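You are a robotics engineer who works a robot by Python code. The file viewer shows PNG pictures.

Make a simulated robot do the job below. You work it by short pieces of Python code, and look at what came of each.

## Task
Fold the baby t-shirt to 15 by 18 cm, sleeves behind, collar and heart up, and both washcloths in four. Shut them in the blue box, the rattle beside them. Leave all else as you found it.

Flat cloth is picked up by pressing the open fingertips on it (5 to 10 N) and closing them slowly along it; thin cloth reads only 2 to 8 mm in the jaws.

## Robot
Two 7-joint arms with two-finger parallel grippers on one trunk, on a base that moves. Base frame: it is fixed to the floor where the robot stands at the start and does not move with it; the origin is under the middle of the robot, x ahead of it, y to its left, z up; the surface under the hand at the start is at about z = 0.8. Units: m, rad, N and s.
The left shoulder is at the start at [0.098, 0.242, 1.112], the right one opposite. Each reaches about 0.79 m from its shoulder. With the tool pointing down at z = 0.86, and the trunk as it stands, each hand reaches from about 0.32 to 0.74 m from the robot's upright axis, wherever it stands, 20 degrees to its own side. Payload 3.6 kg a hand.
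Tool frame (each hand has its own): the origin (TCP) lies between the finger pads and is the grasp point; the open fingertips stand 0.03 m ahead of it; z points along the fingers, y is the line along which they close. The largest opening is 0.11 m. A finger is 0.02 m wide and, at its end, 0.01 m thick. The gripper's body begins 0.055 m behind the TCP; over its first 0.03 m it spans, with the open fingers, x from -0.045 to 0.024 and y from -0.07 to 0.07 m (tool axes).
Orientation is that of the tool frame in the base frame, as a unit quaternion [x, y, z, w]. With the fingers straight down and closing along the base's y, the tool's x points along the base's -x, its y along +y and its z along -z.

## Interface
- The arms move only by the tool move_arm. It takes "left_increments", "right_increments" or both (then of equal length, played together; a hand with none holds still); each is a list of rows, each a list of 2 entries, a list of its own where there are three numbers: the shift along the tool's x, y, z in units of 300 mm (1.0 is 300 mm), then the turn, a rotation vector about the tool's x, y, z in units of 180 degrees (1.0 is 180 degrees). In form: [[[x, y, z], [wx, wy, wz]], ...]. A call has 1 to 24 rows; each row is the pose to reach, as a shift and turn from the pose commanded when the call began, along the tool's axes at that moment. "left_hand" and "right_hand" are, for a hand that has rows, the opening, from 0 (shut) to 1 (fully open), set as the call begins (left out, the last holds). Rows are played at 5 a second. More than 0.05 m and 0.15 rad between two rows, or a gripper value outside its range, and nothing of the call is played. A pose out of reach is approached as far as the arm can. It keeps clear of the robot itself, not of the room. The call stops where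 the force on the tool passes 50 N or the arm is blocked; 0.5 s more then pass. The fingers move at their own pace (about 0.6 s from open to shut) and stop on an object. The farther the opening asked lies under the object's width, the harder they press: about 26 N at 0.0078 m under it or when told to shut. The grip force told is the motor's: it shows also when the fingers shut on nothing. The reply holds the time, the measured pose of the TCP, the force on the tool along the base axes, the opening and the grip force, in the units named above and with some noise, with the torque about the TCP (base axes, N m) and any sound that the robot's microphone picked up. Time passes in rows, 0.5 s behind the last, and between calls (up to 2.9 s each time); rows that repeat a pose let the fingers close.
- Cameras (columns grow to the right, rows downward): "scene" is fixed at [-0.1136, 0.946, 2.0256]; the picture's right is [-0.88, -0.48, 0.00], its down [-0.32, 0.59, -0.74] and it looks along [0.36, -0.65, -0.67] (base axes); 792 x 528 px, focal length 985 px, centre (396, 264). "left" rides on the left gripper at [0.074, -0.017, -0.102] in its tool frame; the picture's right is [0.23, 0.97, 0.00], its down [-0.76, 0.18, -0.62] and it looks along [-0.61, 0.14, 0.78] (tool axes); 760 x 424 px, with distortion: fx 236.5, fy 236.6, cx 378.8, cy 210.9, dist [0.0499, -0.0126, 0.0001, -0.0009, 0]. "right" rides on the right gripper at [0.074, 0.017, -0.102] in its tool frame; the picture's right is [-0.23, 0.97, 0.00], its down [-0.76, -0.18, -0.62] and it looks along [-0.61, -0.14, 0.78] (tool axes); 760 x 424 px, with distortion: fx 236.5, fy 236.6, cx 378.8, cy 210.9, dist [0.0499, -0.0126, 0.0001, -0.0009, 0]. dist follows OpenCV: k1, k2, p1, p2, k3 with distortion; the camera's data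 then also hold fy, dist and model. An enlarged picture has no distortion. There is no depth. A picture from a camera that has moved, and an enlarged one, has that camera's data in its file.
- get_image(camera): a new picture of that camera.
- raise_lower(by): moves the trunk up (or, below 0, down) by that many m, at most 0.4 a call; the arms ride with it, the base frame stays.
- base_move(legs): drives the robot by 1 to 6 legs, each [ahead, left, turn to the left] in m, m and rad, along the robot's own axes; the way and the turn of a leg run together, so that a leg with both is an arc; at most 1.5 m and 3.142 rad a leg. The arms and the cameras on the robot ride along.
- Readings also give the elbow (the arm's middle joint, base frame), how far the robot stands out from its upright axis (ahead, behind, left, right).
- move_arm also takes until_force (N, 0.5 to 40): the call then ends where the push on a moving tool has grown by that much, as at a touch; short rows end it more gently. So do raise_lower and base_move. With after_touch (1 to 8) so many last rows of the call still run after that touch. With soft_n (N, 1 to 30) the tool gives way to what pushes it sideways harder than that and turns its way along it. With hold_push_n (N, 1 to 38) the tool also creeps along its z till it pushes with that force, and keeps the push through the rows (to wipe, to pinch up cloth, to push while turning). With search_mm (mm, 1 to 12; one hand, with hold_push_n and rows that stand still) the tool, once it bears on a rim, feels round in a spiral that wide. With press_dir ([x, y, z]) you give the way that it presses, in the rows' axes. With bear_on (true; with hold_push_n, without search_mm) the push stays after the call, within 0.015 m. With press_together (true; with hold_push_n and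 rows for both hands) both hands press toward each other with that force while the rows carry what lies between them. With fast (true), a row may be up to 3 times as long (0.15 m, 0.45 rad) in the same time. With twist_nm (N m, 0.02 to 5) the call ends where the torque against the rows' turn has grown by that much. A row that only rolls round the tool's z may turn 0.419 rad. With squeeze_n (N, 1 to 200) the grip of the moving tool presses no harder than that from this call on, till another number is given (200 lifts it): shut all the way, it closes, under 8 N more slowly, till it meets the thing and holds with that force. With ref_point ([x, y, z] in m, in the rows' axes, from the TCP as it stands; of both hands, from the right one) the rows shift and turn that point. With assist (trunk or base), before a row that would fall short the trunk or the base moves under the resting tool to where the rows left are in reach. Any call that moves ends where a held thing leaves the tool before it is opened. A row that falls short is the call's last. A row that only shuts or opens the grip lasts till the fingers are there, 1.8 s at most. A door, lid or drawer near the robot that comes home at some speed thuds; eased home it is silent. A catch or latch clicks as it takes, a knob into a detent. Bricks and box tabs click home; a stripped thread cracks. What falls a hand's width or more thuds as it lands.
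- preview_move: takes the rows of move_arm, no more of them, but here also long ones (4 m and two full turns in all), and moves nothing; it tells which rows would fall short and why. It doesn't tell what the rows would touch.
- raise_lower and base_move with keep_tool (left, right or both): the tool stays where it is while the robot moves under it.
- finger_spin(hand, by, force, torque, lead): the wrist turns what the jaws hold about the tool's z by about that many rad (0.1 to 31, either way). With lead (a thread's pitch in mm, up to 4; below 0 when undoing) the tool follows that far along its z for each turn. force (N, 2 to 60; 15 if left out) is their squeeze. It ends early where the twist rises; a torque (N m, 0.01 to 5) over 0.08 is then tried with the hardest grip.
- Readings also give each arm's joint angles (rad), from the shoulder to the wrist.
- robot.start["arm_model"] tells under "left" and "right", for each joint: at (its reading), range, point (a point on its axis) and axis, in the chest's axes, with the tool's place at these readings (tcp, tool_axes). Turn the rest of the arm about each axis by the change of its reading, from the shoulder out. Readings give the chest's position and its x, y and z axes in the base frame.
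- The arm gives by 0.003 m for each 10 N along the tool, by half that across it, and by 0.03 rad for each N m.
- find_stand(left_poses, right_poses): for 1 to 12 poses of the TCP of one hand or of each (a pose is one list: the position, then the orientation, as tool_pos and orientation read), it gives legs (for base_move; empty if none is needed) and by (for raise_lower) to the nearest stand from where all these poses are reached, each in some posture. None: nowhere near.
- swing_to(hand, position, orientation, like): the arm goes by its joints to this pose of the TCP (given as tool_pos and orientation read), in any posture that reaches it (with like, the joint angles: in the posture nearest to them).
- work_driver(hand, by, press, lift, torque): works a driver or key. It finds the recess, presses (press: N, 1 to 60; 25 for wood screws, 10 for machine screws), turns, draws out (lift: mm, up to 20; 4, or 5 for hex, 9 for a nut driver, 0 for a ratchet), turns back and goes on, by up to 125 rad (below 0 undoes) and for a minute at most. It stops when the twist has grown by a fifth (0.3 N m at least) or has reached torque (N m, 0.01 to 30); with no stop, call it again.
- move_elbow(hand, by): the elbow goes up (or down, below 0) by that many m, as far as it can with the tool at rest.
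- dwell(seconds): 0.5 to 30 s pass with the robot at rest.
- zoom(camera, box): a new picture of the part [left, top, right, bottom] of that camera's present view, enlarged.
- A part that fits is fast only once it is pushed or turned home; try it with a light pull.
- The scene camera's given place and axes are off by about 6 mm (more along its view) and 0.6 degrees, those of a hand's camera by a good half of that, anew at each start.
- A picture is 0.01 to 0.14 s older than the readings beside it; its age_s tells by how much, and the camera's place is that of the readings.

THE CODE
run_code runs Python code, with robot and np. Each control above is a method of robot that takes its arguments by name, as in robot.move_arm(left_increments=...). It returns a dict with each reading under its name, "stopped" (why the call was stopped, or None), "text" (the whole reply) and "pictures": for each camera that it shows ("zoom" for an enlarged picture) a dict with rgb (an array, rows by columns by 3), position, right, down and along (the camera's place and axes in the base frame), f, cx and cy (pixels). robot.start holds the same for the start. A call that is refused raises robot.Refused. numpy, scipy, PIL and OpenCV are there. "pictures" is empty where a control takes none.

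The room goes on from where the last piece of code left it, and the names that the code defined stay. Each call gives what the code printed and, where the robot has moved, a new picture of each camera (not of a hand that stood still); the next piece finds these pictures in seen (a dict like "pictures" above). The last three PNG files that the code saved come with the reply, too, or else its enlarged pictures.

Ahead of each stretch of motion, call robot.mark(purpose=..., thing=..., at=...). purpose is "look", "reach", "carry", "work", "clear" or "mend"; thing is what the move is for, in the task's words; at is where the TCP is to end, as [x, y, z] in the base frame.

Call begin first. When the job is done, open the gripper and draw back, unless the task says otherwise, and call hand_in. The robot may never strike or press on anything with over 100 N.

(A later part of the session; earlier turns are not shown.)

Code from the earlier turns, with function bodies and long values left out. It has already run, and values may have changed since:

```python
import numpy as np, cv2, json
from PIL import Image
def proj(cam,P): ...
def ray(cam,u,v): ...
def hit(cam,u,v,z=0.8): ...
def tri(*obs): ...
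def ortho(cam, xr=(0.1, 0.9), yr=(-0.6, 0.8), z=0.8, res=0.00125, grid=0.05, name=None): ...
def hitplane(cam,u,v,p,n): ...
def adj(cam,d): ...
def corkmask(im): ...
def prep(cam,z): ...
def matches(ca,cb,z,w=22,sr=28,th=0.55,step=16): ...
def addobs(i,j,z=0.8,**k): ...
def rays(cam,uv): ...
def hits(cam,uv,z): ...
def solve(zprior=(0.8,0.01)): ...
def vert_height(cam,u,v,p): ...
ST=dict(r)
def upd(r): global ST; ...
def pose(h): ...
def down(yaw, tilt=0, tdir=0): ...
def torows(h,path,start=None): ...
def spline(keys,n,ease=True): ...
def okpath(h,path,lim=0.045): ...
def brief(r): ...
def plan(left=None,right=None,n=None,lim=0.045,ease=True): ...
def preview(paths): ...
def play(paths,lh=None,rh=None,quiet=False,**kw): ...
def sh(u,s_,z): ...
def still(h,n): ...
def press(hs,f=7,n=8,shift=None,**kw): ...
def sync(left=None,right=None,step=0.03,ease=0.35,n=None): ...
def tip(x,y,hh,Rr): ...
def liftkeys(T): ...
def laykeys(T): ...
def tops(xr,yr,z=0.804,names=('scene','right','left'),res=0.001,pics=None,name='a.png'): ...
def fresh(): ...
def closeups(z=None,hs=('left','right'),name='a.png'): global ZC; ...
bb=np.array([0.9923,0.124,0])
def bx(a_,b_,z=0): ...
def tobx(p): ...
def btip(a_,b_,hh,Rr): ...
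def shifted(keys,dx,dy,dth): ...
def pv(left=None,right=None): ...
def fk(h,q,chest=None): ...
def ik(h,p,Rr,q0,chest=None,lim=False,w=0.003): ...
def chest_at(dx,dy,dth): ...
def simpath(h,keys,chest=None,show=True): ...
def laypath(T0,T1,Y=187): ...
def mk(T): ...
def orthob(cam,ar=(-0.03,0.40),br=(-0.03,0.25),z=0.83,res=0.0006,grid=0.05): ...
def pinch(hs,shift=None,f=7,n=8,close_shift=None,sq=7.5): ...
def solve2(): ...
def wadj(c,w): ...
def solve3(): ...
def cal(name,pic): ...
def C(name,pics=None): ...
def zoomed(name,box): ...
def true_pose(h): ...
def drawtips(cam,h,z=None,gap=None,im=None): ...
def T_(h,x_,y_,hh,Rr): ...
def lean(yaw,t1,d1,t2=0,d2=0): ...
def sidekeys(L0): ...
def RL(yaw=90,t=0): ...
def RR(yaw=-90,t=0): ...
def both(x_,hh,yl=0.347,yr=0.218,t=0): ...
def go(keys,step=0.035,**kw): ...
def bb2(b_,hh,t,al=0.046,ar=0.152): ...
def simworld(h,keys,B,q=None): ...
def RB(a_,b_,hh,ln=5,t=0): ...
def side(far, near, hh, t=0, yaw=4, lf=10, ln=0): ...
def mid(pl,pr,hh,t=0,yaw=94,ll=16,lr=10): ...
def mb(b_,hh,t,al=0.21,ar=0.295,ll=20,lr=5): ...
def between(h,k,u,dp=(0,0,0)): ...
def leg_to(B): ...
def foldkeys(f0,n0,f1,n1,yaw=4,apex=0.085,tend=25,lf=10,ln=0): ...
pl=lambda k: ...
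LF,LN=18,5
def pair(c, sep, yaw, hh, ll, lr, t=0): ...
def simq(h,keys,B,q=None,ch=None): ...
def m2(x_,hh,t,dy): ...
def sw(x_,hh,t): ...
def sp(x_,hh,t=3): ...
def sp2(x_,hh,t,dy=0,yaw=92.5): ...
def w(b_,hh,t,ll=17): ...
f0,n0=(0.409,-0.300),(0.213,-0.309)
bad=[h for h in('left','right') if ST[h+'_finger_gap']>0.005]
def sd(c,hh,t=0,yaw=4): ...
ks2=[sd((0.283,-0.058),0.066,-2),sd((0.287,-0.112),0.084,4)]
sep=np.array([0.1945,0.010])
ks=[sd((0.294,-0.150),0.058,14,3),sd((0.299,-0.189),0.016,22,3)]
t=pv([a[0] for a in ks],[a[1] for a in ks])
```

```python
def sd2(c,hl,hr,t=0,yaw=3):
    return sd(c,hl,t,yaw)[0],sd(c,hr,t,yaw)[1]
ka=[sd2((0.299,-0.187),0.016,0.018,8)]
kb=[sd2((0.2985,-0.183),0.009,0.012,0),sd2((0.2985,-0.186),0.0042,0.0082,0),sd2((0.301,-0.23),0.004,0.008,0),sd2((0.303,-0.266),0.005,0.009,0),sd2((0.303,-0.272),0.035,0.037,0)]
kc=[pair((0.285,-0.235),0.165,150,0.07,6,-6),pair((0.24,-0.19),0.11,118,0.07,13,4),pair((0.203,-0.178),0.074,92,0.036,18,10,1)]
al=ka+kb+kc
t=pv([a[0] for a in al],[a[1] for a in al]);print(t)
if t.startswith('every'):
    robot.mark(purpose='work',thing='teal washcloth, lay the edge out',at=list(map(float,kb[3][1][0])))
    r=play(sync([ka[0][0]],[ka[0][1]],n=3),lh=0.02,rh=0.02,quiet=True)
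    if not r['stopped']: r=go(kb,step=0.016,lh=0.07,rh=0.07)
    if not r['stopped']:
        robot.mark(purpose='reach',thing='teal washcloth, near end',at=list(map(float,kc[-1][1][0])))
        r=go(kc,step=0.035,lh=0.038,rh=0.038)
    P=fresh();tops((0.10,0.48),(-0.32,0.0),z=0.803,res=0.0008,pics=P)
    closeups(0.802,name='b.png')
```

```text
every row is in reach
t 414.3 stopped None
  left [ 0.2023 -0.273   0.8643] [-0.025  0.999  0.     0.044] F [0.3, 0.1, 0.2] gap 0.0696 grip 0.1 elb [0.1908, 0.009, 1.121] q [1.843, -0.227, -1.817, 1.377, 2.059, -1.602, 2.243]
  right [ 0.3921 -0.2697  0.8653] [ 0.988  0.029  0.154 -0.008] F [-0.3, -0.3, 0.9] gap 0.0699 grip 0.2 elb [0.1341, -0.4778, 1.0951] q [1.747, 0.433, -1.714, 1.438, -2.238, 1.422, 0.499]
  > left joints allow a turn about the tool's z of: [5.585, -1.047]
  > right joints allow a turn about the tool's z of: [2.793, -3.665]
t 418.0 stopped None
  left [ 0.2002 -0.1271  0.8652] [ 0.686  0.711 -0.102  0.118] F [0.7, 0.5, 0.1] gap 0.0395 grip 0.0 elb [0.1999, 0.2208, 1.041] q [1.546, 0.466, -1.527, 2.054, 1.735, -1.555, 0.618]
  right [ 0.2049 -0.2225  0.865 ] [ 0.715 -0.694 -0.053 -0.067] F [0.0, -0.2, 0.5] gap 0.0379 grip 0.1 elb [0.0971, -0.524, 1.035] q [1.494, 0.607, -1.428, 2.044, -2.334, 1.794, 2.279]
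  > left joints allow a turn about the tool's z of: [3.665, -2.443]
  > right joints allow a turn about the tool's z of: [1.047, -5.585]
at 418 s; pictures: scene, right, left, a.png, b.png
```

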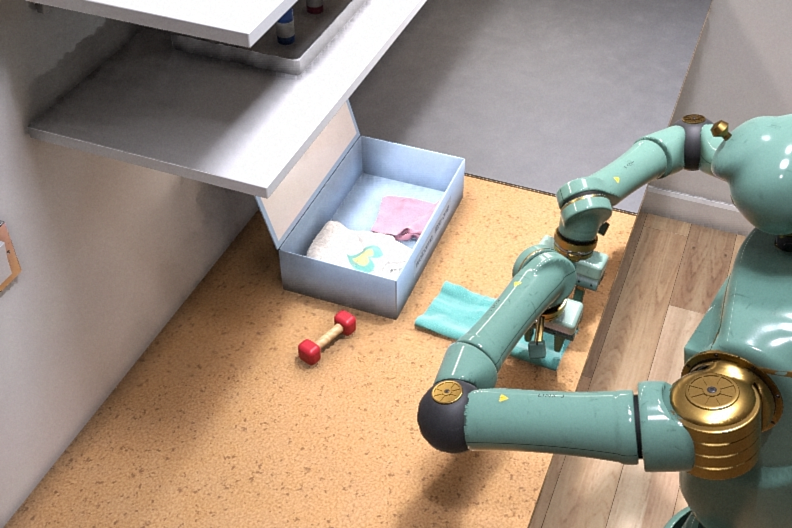

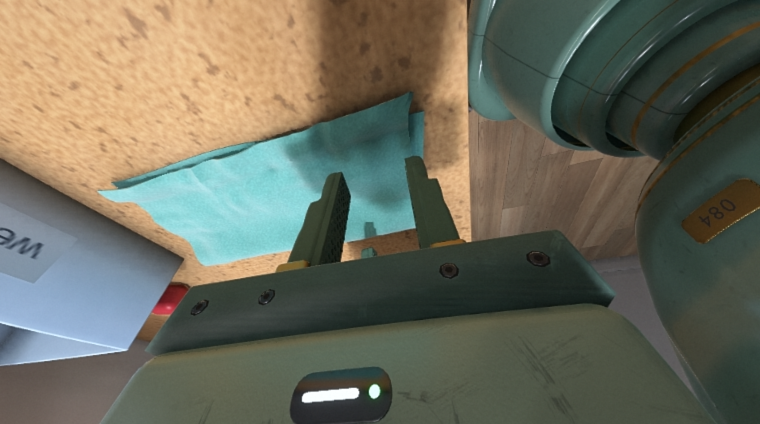

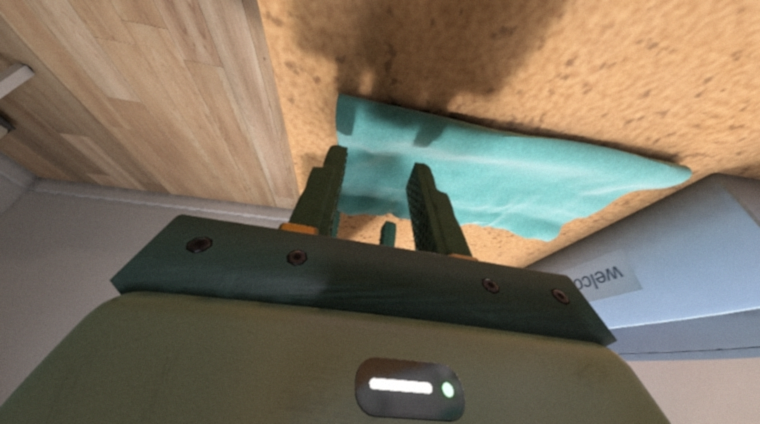

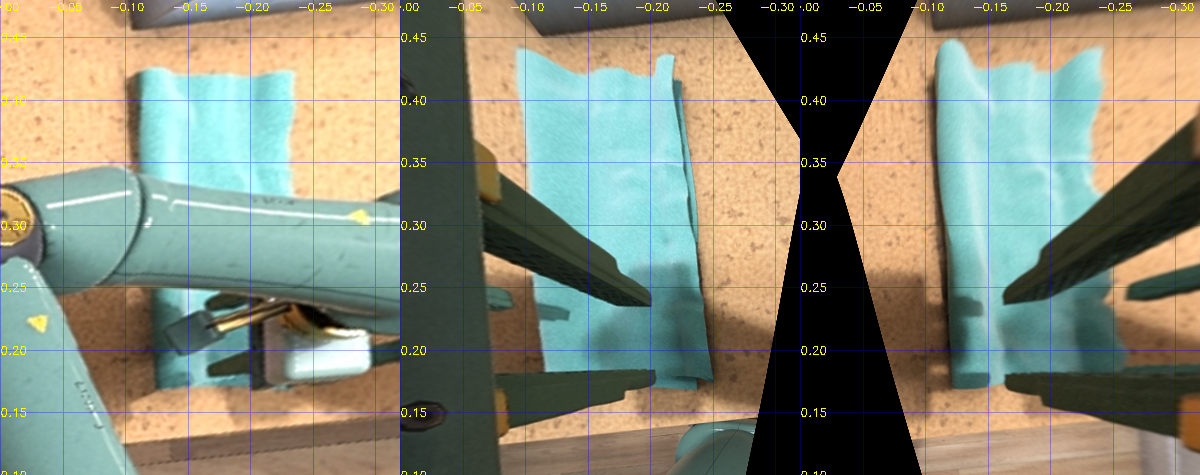

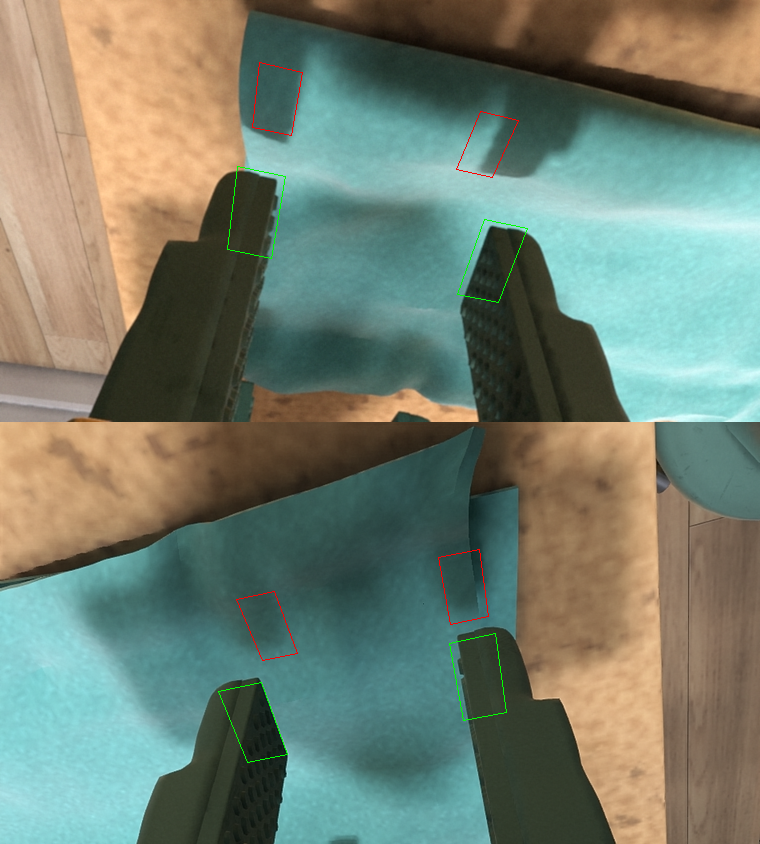

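```python
kl=mid((0.194,-0.139),(0.196,-0.216),0.009,1,91,18,10)[0];kr=mid((0.194,-0.139),(0.196,-0.216),0.009,1,91,18,10)[1]
t=pv([kl],[kr]);print(t)
if t.startswith('every'):
    r=go([(kl,kr)],step=0.015,quiet=True,lh=0.037,rh=0.041)
    closeups(0.802,name='b.png')
    r=pinch(['left','right'],f=7,n=6,close_shift={'left':[0.008,0,0],'right':[0.010,0,0]})
    bad=[h for h in('left','right') if ST[h+'_finger_gap']>0.005]
    if bad:
        r=upd(robot.move_arm(**{h+'_increments':still(h,4) for h in bad},**{h+'_hand':0.0 for h in bad},hold_push_n=5,squeeze_n=16));brief(r)
    closeups()
```

```text
every row is in reach
t 420.6 stopped None
  left [ 0.1922 -0.1284  0.8298] [ 0.693  0.704 -0.104  0.117] F [0.7, 0.7, 6.8] gap 0.0365 grip 0.0 elb [0.1929, 0.2191, 1.016] q [1.463, 0.459, -1.559, 2.037, 1.63, -1.515, 0.578]
  right [ 0.1964 -0.2227  0.8325] [ 0.712 -0.697 -0.056 -0.067] F [-1.0, 0.0, 6.5] gap 0.041 grip 0.1 elb [0.0891, -0.5252, 1.0153] q [1.419, 0.616, -1.454, 2.044, -2.386, 1.738, 2.307]
  > left joints allow a turn about the tool's z of: [3.491, -2.443]
  > right joints allow a turn about the tool's z of: [1.047, -5.585]
t 423.3 stopped None
  left [ 0.2001 -0.1288  0.8297] [ 0.695  0.701 -0.107  0.119] F [-0.2, 0.6, 8.4] gap 0.0028 grip 5.8 elb [0.1931, 0.2211, 1.016] q [1.459, 0.463, -1.548, 2.011, 1.639, -1.501, 0.532]
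  right [ 0.2064 -0.2222  0.8325] [ 0.713 -0.696 -0.055 -0.067] F [0.9, -0.5, 8.4] gap 0.005 grip 16.2 elb [0.092, -0.5222, 1.016] q [1.428, 0.6, -1.452, 2.005, -2.377, 1.737, 2.281]
  > left joints allow a turn about the tool's z of: [3.491, -2.443]
  > right joints allow a turn about the tool's z of: [1.047, -5.585]
at 423 s; pictures: scene, right, left, b.png, a.png
```

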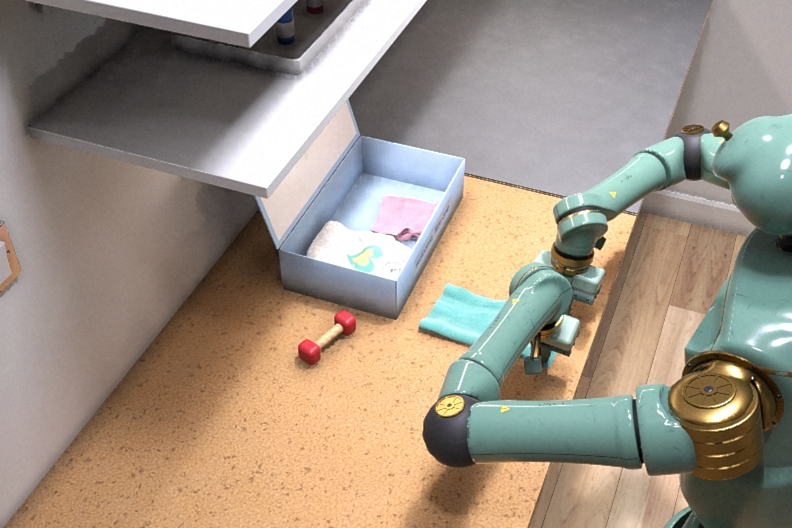

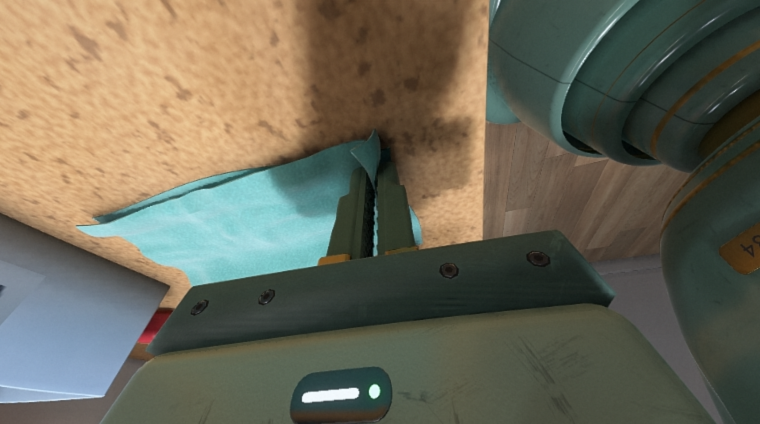

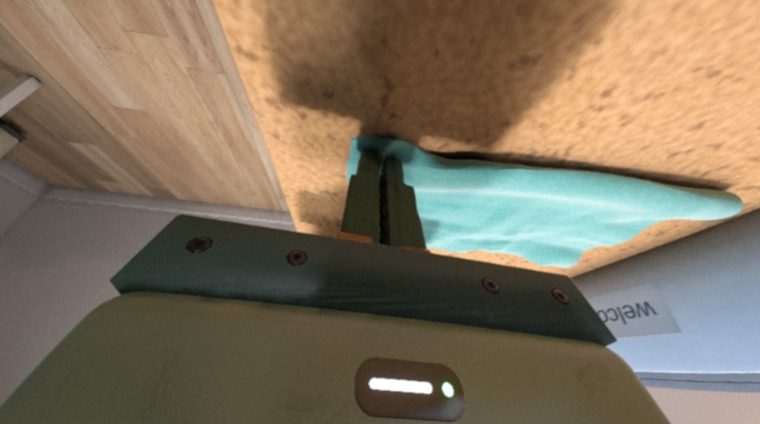

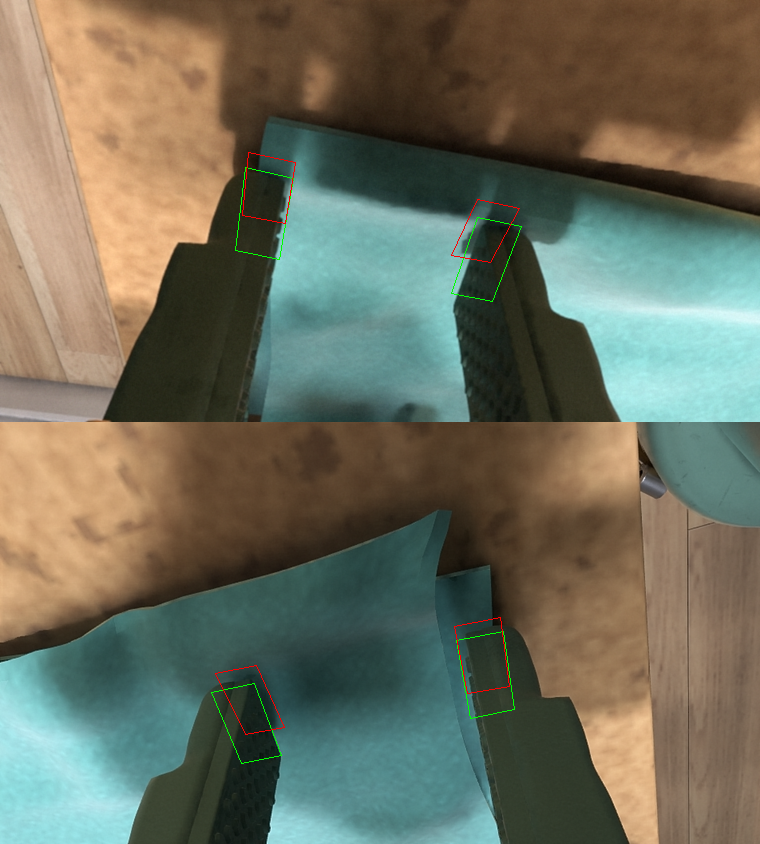

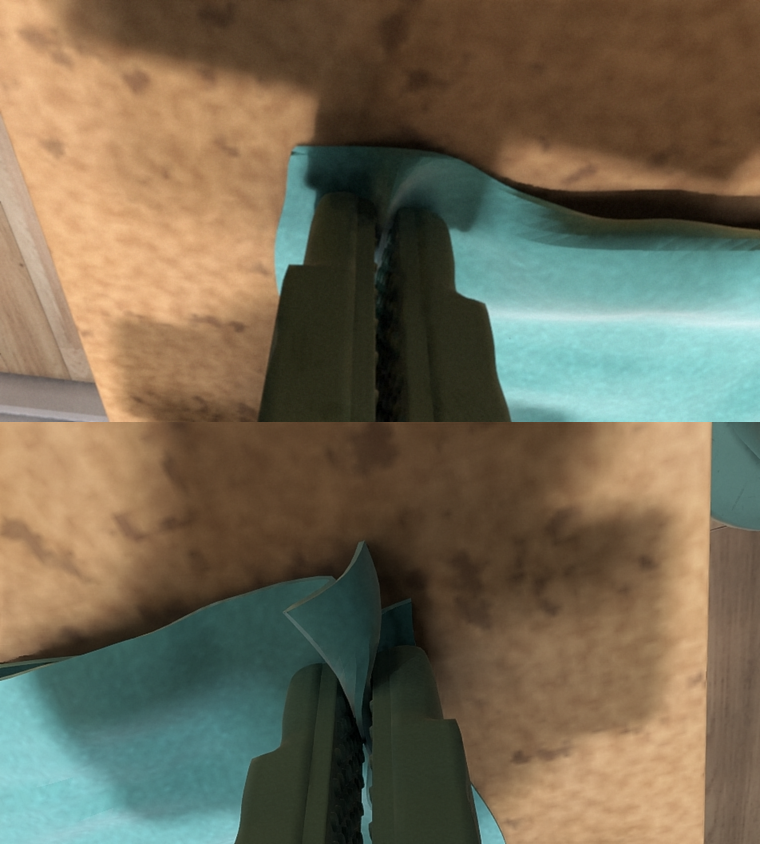

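```python
def m3(x_,hh,t,dy,ll=18,lr=10): return mid((x_,-0.1395+dy),(x_+0.0045,-0.2135+dy),hh,t,92,ll,lr)
ks=[m3(0.206,0.024,1,0),m3(0.232,0.066,2,0.002),m3(0.287,0.083,0,0.005),m3(0.337,0.056,-3,0.008),m3(0.362,0.018,-3,0.009)]
t=pv([a[0] for a in ks],[a[1] for a in ks]);print(t)
if t.startswith('every'):
    robot.mark(purpose='work',thing='teal washcloth, second fold',at=list(map(float,ks[-1][1][0])))
    r=go(ks,step=0.021,lh=0,rh=0,squeeze_n=16)
    P=fresh();tops((0.18,0.48),(-0.30,-0.04),z=0.805,res=0.0007,pics=P)
    closeups(name='b.png')
```

```text
every row is in reach
t 427.3 stopped None
  left [ 0.3628 -0.1171  0.8437] [ 0.681  0.716 -0.124  0.095] F [0.6, -0.8, 0.3] gap 0.0022 grip 15.7 elb [0.206, 0.181, 1.032] q [1.513, 0.333, -1.403, 1.318, 1.944, -1.573, -0.009]
  right [ 0.3689 -0.2127  0.8441] [ 0.713 -0.695 -0.082 -0.042] F [-0.3, 0.7, 0.5] gap 0.0039 grip 15.4 elb [0.1501, -0.421, 1.048] q [1.578, 0.241, -1.454, 1.108, -2.161, 1.758, 1.74]
  > left joints allow a turn about the tool's z of: [2.967, -3.665]
  > right joints allow a turn about the tool's z of: [1.571, -4.712]
at 427 s; pictures: scene, right, left, a.png, b.png
```

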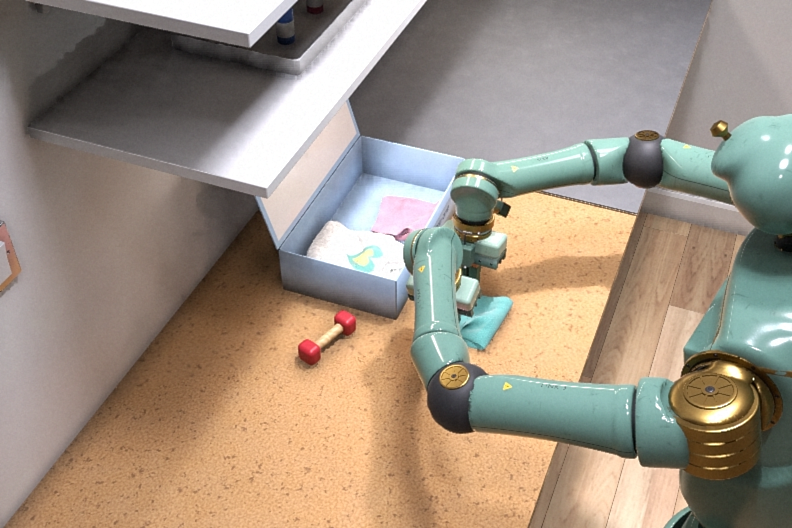

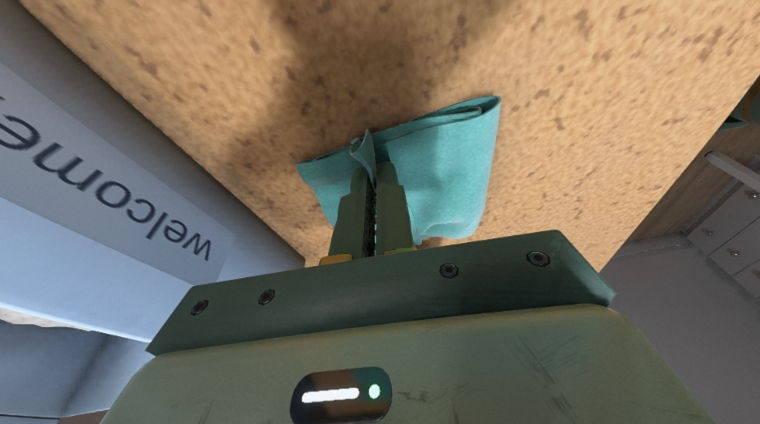

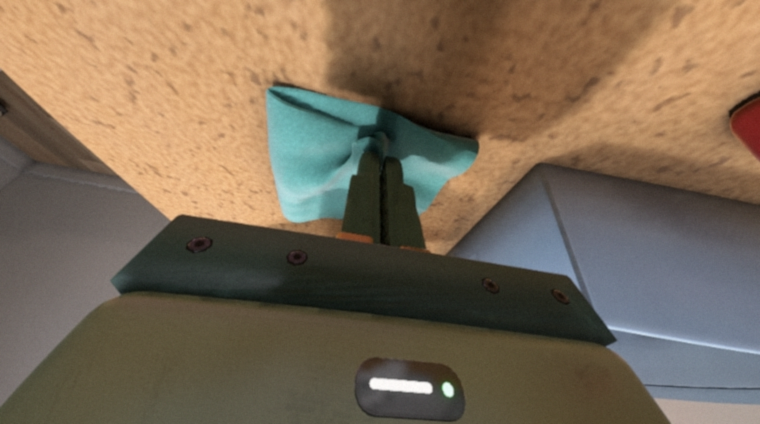

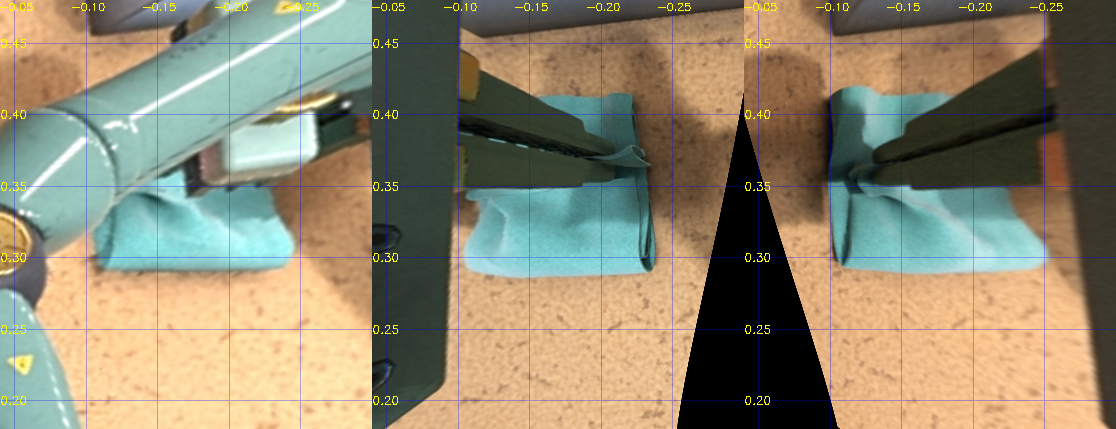

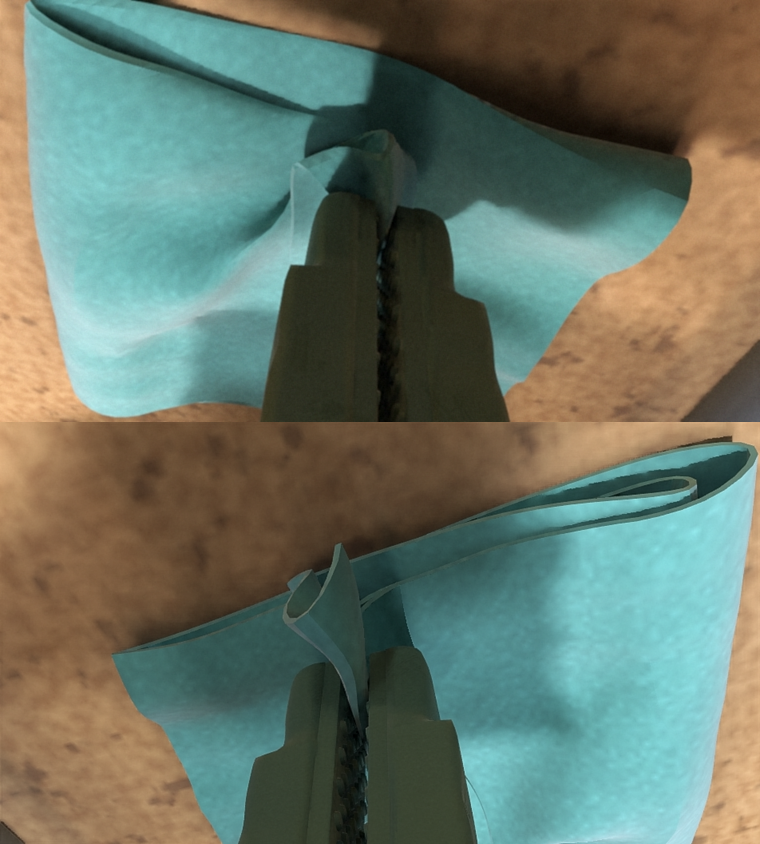

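```python
def sw3(x_,hh,t): return mid((x_,-0.131),(x_+0.004,-0.205),hh+0.0003,t,92,14,5)[0],mid((x_,-0.131),(x_+0.004,-0.205),hh-0.0007,t,92,14,5)[1]
ka=sw3(0.357,0.017,0)
kb=[sw3(0.356,0.0085,0),sw3(0.385,0.0098,4),sw3(0.405,0.014,8),sw3(0.417,0.021,10),sw3(0.408,0.048,6)]
def sp(x_,hh,t=3): return mid((x_,-0.131),(x_+0.001,-0.209),hh,t,91,18,9)
kc=[sp(0.35,0.052,4),sp(0.308,0.034)]
al=[ka]+kb+kc
t=pv([a[0] for a in al],[a[1] for a in al]);print(t)
if t.startswith('every'):
    robot.mark(purpose='work',thing='teal washcloth, lay the ends out',at=list(map(float,kb[3][1][0])))
    r=play(sync([ka[0]],[ka[1]],n=3),lh=0.044,rh=0.044,quiet=True)
    if not r['stopped']: r=go(kb,step=0.013)
    if not r['stopped']:
        robot.mark(purpose='reach',thing='folded teal washcloth, fold edge',at=list(map(float,kc[-1][1][0])))
        r=go(kc,step=0.025,lh=0.04,rh=0.042)
    P=fresh();tops((0.22,0.48),(-0.30,-0.04),z=0.806,res=0.0006,pics=P)
    closeups(0.803,name='b.png')
```

```text
every row is in reach
t 430.9 stopped None
  left [ 0.4033 -0.1194  0.8776] [ 0.692  0.709 -0.047  0.124] F [0.6, 0.4, 0.2] gap 0.0441 grip 0.0 elb [0.2128, 0.161, 1.0549] q [1.595, 0.272, -1.403, 1.234, 1.859, -1.613, -0.017]
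  right [ 0.41   -0.2111  0.8778] [ 0.72  -0.69   0.007 -0.068] F [-0.2, -0.4, 0.5] gap 0.044 grip 0.0 elb [0.158, -0.4019, 1.073] q [1.662, 0.176, -1.48, 1.038, -2.244, 1.712, 1.754]
  > left joints allow a turn about the tool's z of: [2.967, -2.618]
  > right joints allow a turn about the tool's z of: [1.396, -4.712]
t 432.6 stopped None
  left [ 0.3058 -0.1177  0.8617] [ 0.695  0.701 -0.09   0.131] F [0.6, 0.5, 0.3] gap 0.04 grip 0.0 elb [0.2001, 0.215, 1.036] q [1.524, 0.445, -1.436, 1.698, 1.798, -1.546, 0.232]
  right [ 0.3075 -0.2159  0.8632] [ 0.713 -0.696 -0.037 -0.077] F [0.2, -0.1, 0.2] gap 0.0409 grip 0.1 elb [0.127, -0.4812, 1.0471] q [1.56, 0.443, -1.442, 1.613, -2.276, 1.731, 2.058]
  > left joints allow a turn about the tool's z of: [3.316, -2.793]
  > right joints allow a turn about the tool's z of: [1.222, -5.236]
at 433 s; pictures: scene, right, left, a.png, b.png
```

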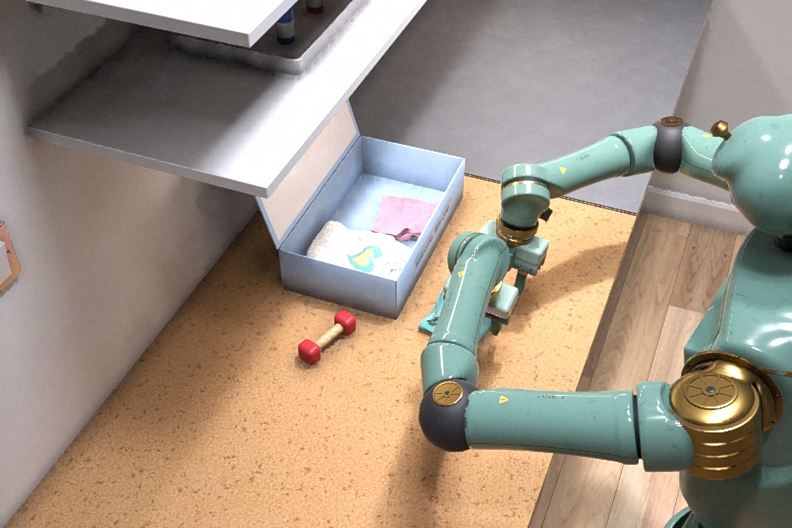

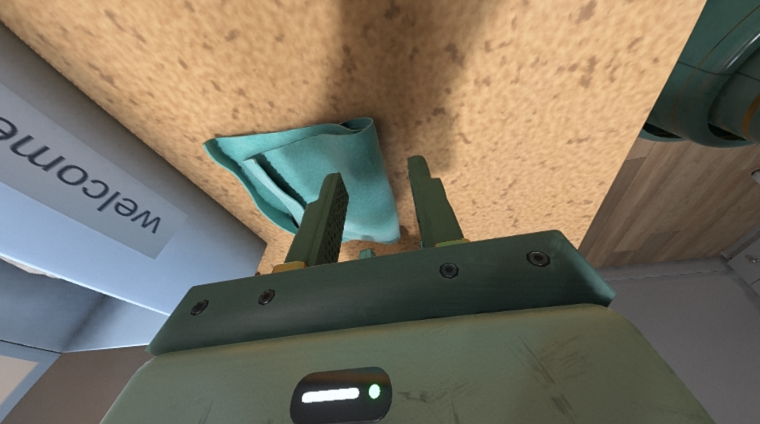

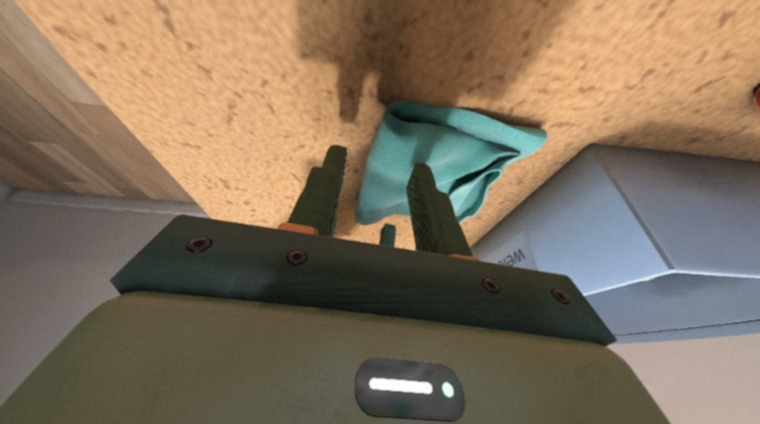

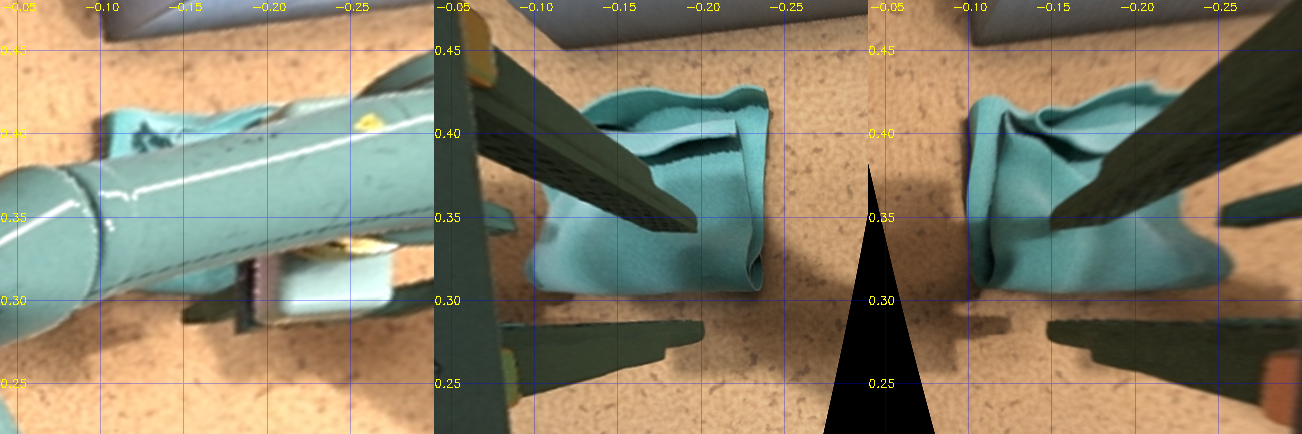

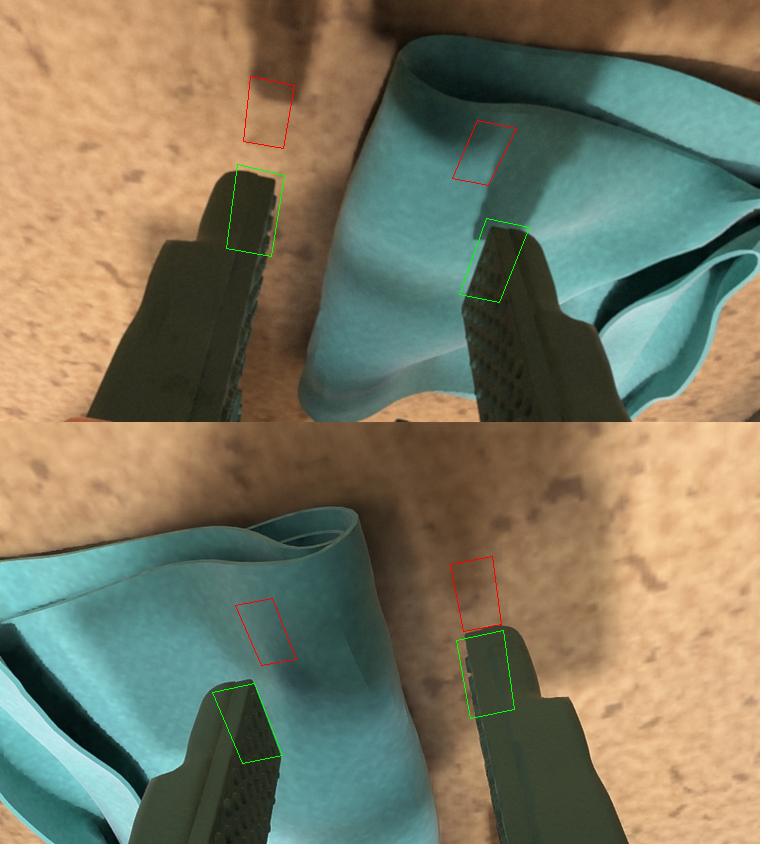

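```python
def sp(x_,hh,t=3): return mid((x_,-0.131),(x_+0.000,-0.208),hh,t,90,18,9)
ks=[sp(0.321,0.024),sp(0.322,0.010)]
r=go(ks,step=0.015,lh=0.043,rh=0.044,quiet=True)
closeups(0.803,name='b.png')
r=pinch(['left','right'],f=7,n=6,close_shift={'left':[0.007,0,0],'right':[0.007,0,0]})
r=upd(robot.move_arm(left_increments=still('left',3),right_increments=still('right',3),left_hand=0.0,right_hand=0.0,hold_push_n=5,squeeze_n=17));brief(r)
closeups()
for h in('left','right'):
    p,R_=true_pose(h);print(h,p+R_.apply([0,0,0.03]))
```

```text
t 435.1 stopped None
  left [ 0.3198 -0.1213  0.8287] [ 0.702  0.695 -0.091  0.13 ] F [-0.2, 1.4, 6.2] gap 0.043 grip 0.1 elb [0.197, 0.204, 1.0171] q [1.456, 0.407, -1.433, 1.587, 1.742, -1.496, 0.115]
  right [ 0.3216 -0.2145  0.8332] [ 0.706 -0.704 -0.037 -0.073] F [-0.8, -1.2, 5.2] gap 0.0438 grip 0.0 elb [0.129, -0.4679, 1.0322] q [1.511, 0.401, -1.456, 1.506, -2.292, 1.679, 2.039]
  > left joints allow a turn about the tool's z of: [3.142, -2.967]
  > right joints allow a turn about the tool's z of: [1.222, -5.236]
t 440.4 stopped None
  left [ 0.3262 -0.1225  0.8296] [ 0.702  0.694 -0.094  0.131] F [-1.9, 0.2, 6.6] gap 0.013 grip 6.8 elb [0.1982, 0.2009, 1.0159] q [1.457, 0.396, -1.424, 1.553, 1.756, -1.496, 0.084]
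  right [ 0.3273 -0.2141  0.8343] [ 0.706 -0.703 -0.04  -0.071] F [-3.0, 0.3, 7.0] gap 0.0098 grip 7.4 elb [0.132, -0.463, 1.0329] q [1.518, 0.384, -1.454, 1.464, -2.276, 1.682, 2.011]
  > left joints allow a turn about the tool's z of: [3.142, -2.967]
  > right joints allow a turn about the tool's z of: [1.222, -5.061]
t 441.5 stopped None
  left [ 0.326  -0.1222  0.83  ] [ 0.703  0.693 -0.095  0.131] F [-1.0, -0.5, 4.6] gap 0.0109 grip 14.7 elb [0.198, 0.202, 1.0172] q [1.457, 0.4, -1.424, 1.557, 1.756, -1.494, 0.084]
  right [ 0.3274 -0.2146  0.8349] [ 0.706 -0.704 -0.04  -0.074] F [-2.3, 0.6, 5.1] gap 0.0069 grip 14.5 elb [0.1311, -0.465, 1.0329] q [1.517, 0.391, -1.45, 1.477, -2.278, 1.677, 2.016]
  > left joints allow a turn about the tool's z of: [3.142, -2.967]
  > right joints allow a turn about the tool's z of: [1.222, -5.061]
left [ 0.3285 -0.1362  0.8021]
right [ 0.3283 -0.2069  0.8051]
at 442 s; pictures: scene, right, left, b.png, a.png
```

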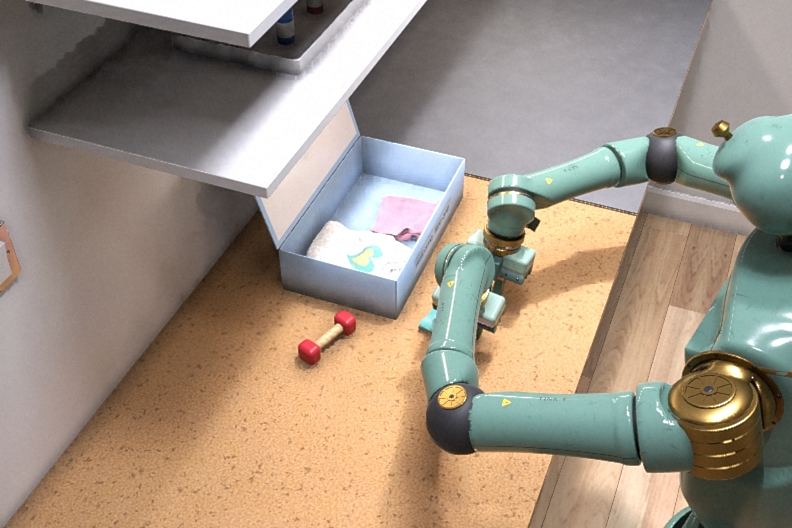

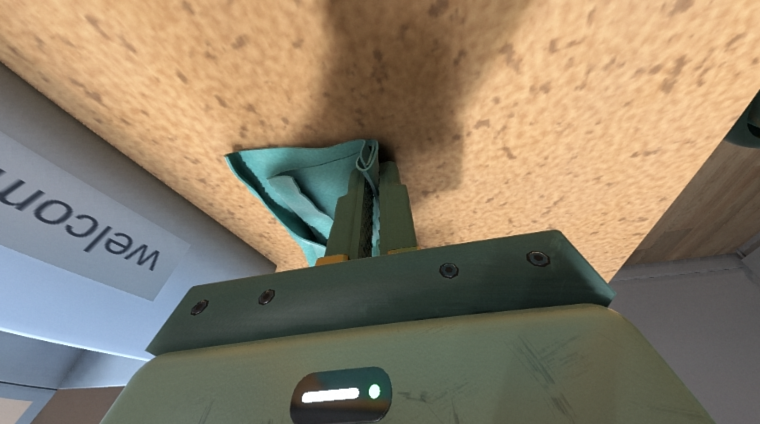

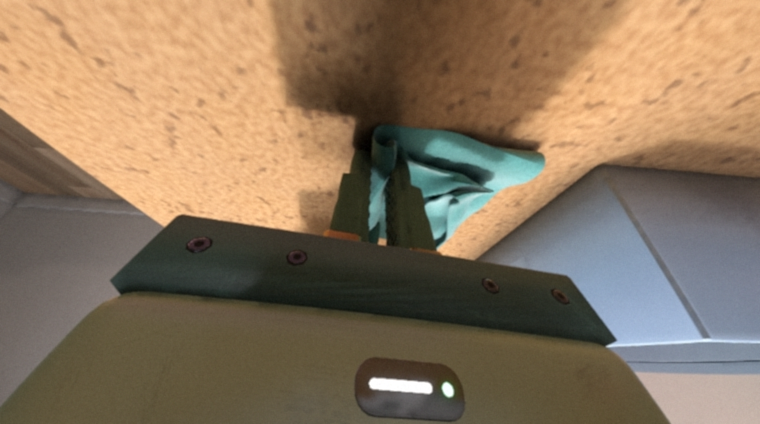

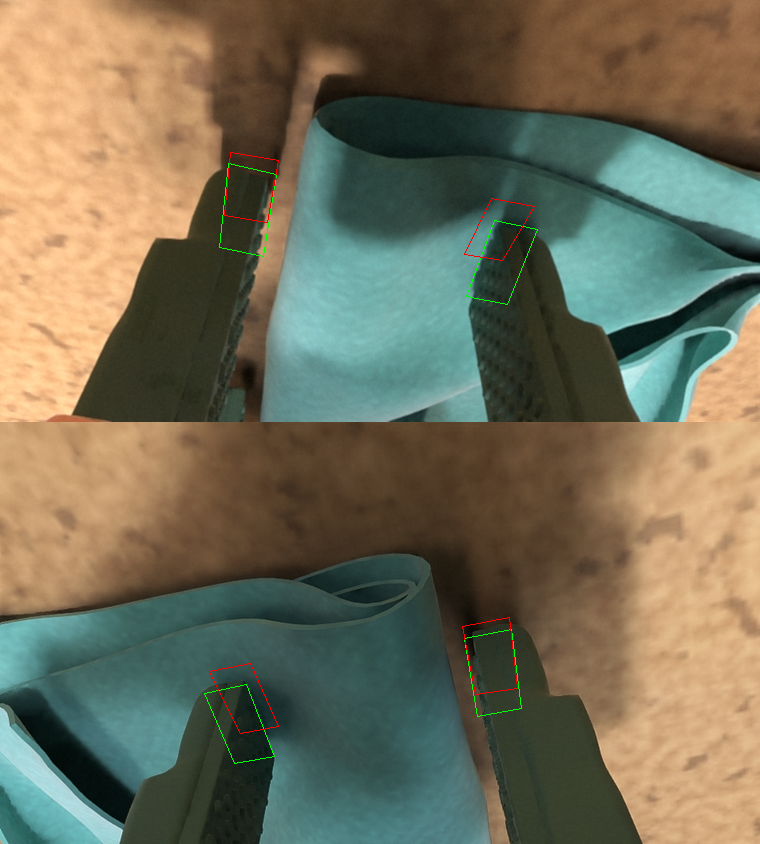

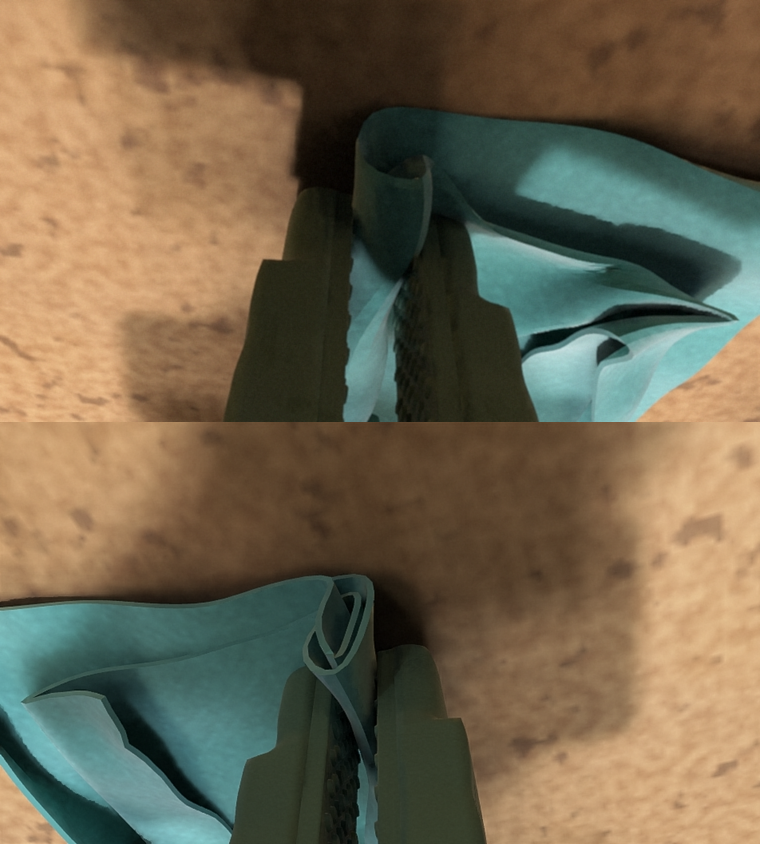

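```python
BF=(-0.01,-0.055,-0.27);x0,y0,th=ST['robot x, y, heading'];d=(BF[0]-x0,BF[1]-y0,BF[2]-th)
WA,WB=0.224,0.292
kk=mb(0.060,0.122,-5,WA,WB,19,7)
rel=(shifted([kk[0]],*d)[0],shifted([kk[1]],*d)[0])
def sp2(x_,hh,t,dy=0,yaw=90): return pair((x_,-0.1715+dy),0.069,yaw,hh,18,9,t)
ks=[sp2(0.330,0.025,2),sp2(0.348,0.095,0,-0.005),sp2(0.358,0.124,-1,-0.04,95),rel]
t=pv([a[0] for a in ks],[a[1] for a in ks]);print(t)
if t.startswith('every'):
    robot.mark(purpose='carry',thing='folded teal washcloth to the blue box',at=list(map(float,mb(0.135,0.025,12,WA,WB)[1][0])))
    r=go(ks,step=0.022)
    P=fresh()
    zl=zoomed('left',[330,10,520,190]);zr=zoomed('right',[290,70,440,190])
    Image.fromarray(np.vstack([zl['rgb'],zr['rgb']])).save('z1.png')
    for h in('left','right'):
        p,R_=true_pose(h);print(h,p+R_.apply([0,0,0.03]))
```

```text
every row is in reach
t 445.2 stopped None
  left [ 0.3686 -0.2536  0.9459] [ 0.586  0.793 -0.131  0.103] F [0.8, -0.1, 0.0] gap 0.0034 grip 15.2 elb [0.2059, 0.048, 1.0988] q [1.737, -0.091, -1.391, 0.895, 2.058, -1.651, 0.298]
  right [ 0.3941 -0.3382  0.9498] [ 0.795 -0.602 -0.075  0.002] F [-0.1, 0.3, 0.2] gap 0.0055 grip 13.8 elb [0.145, -0.4548, 1.132] q [1.868, 0.353, -1.632, 0.918, -2.042, 2.035, 1.077]
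  > left joints allow a turn about the tool's z of: [3.316, -2.967]
  > right joints allow a turn about the tool's z of: [2.094, -4.014]
left [ 0.3699 -0.268   0.9181]
right [ 0.39   -0.3327  0.9199]
at 446 s; pictures: scene, right, left, z1.png
```

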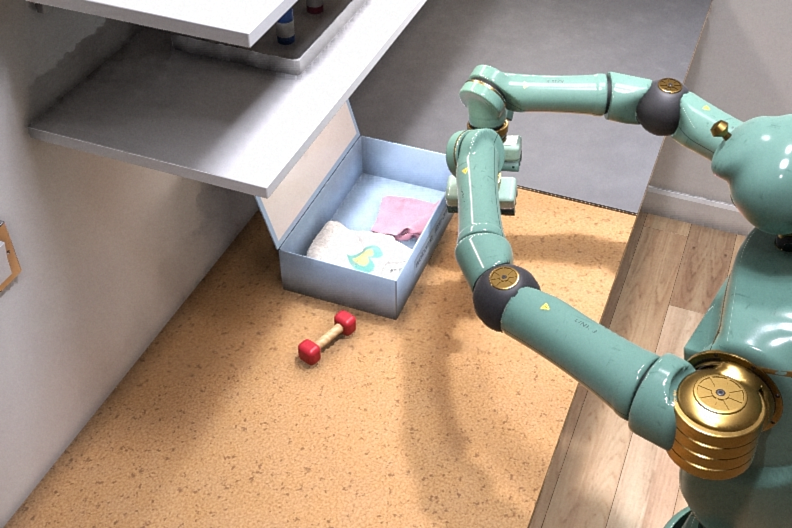

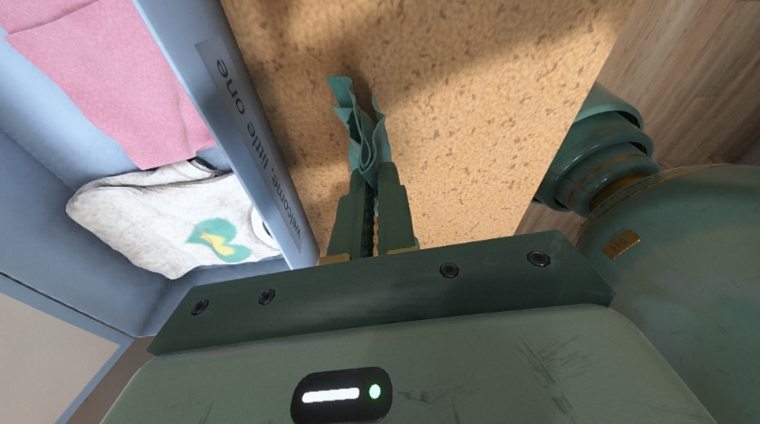

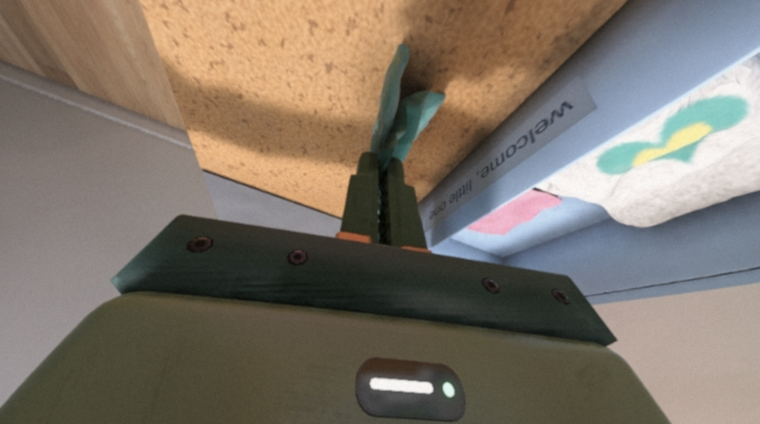

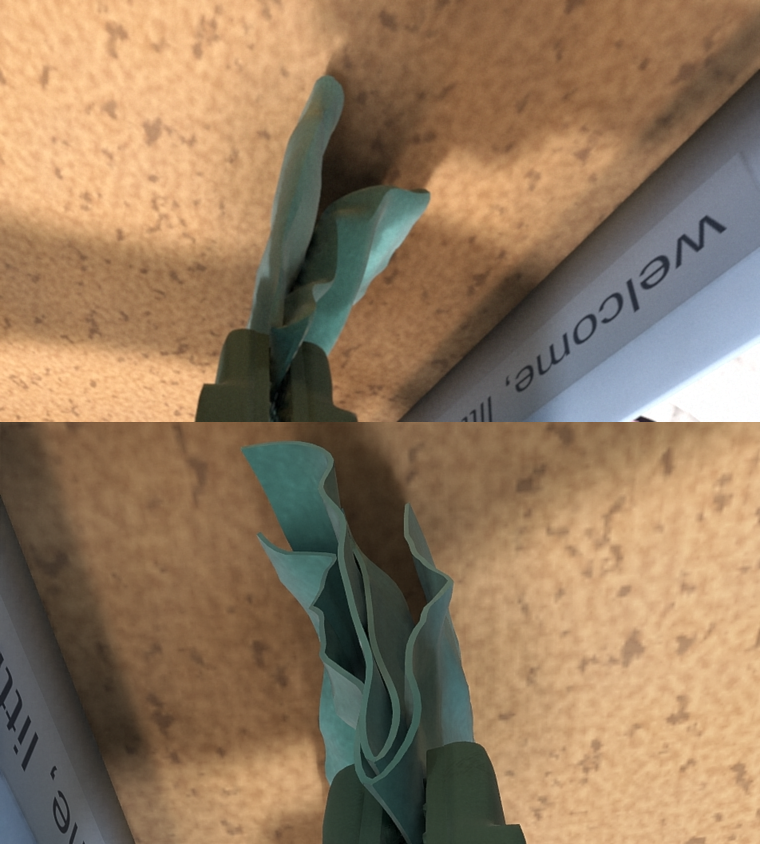

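```python
WA,WB=0.222,0.290
def w(b_,hh,t,ll=18): return mb(b_,hh,t,WA,WB,ll,7)
kk=w(0.018,0.126,-14)
rel=(shifted([kk[0]],*d)[0],shifted([kk[1]],*d)[0])
LAY2=[w(0.038,0.092,-10),w(0.058,0.060,-5),w(0.095,0.037,4),w(0.134,0.025,12)]
t=pv([rel[0]]+shifted([a[0] for a in LAY2],*d),[rel[1]]+shifted([a[1] for a in LAY2],*d));print(t)
o=simq('right',[kk[1]]+[k[1] for k in LAY2],BF);print([round(a[2][0],3) for a in o])
if t.startswith('every') and max(a[2][0] for a in o)<0.37:
    r=go([rel],step=0.022,quiet=True)
    BM=(BF[0]-0.09*bb[0],BF[1]-0.09*bb[1],BF[2])
    l1=leg_to(BM);ang=np.arctan2(bb[1],bb[0])-BF[2];l2=[float(0.09*np.cos(ang)),float(0.09*np.sin(ang)),0.0]
    r=upd(robot.base_move(legs=[l1,l2]));brief(r)
    print(ST['robot x, y, heading'],tobx(ST['right_elbow']))
    for h in('left','right'):
        p,R_=true_pose(h);print(h,tobx(p+R_.apply([0,0,0.03])))
    P=fresh();z=zoomed('scene',[330,130,530,310]);Image.fromarray(z['rgb']).save('z.png')
```

```text
every row is in reach
[np.float64(0.352), np.float64(0.349), np.float64(0.347), np.float64(0.341), np.float64(0.326)]
t 451.8 stopped None
  left [ 0.5055 -0.3129  0.9538] [ 0.633  0.749 -0.191  0.038] F [0.9, -0.3, -0.2] gap 0.0034 grip 15.2 elb [0.4339, 0.018, 1.096] q [1.724, -0.075, -1.363, 0.97, 2.192, -1.714, 0.415]
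  right [ 0.5168 -0.3997  0.9543] [ 0.737 -0.663 -0.126  0.05 ] F [0.0, 0.5, 0.0] gap 0.0055 grip 13.7 elb [0.2821, -0.487, 1.141] q [1.908, 0.403, -1.709, 1.025, -2.023, 2.185, 1.054]
[-0.0091, -0.0554, -0.266] [ 0.3521 -0.2186  1.141 ]
left [0.221  0.0184 0.9266]
right [0.288  0.0179 0.9251]
at 452 s; pictures: scene, right, left, z.png
```

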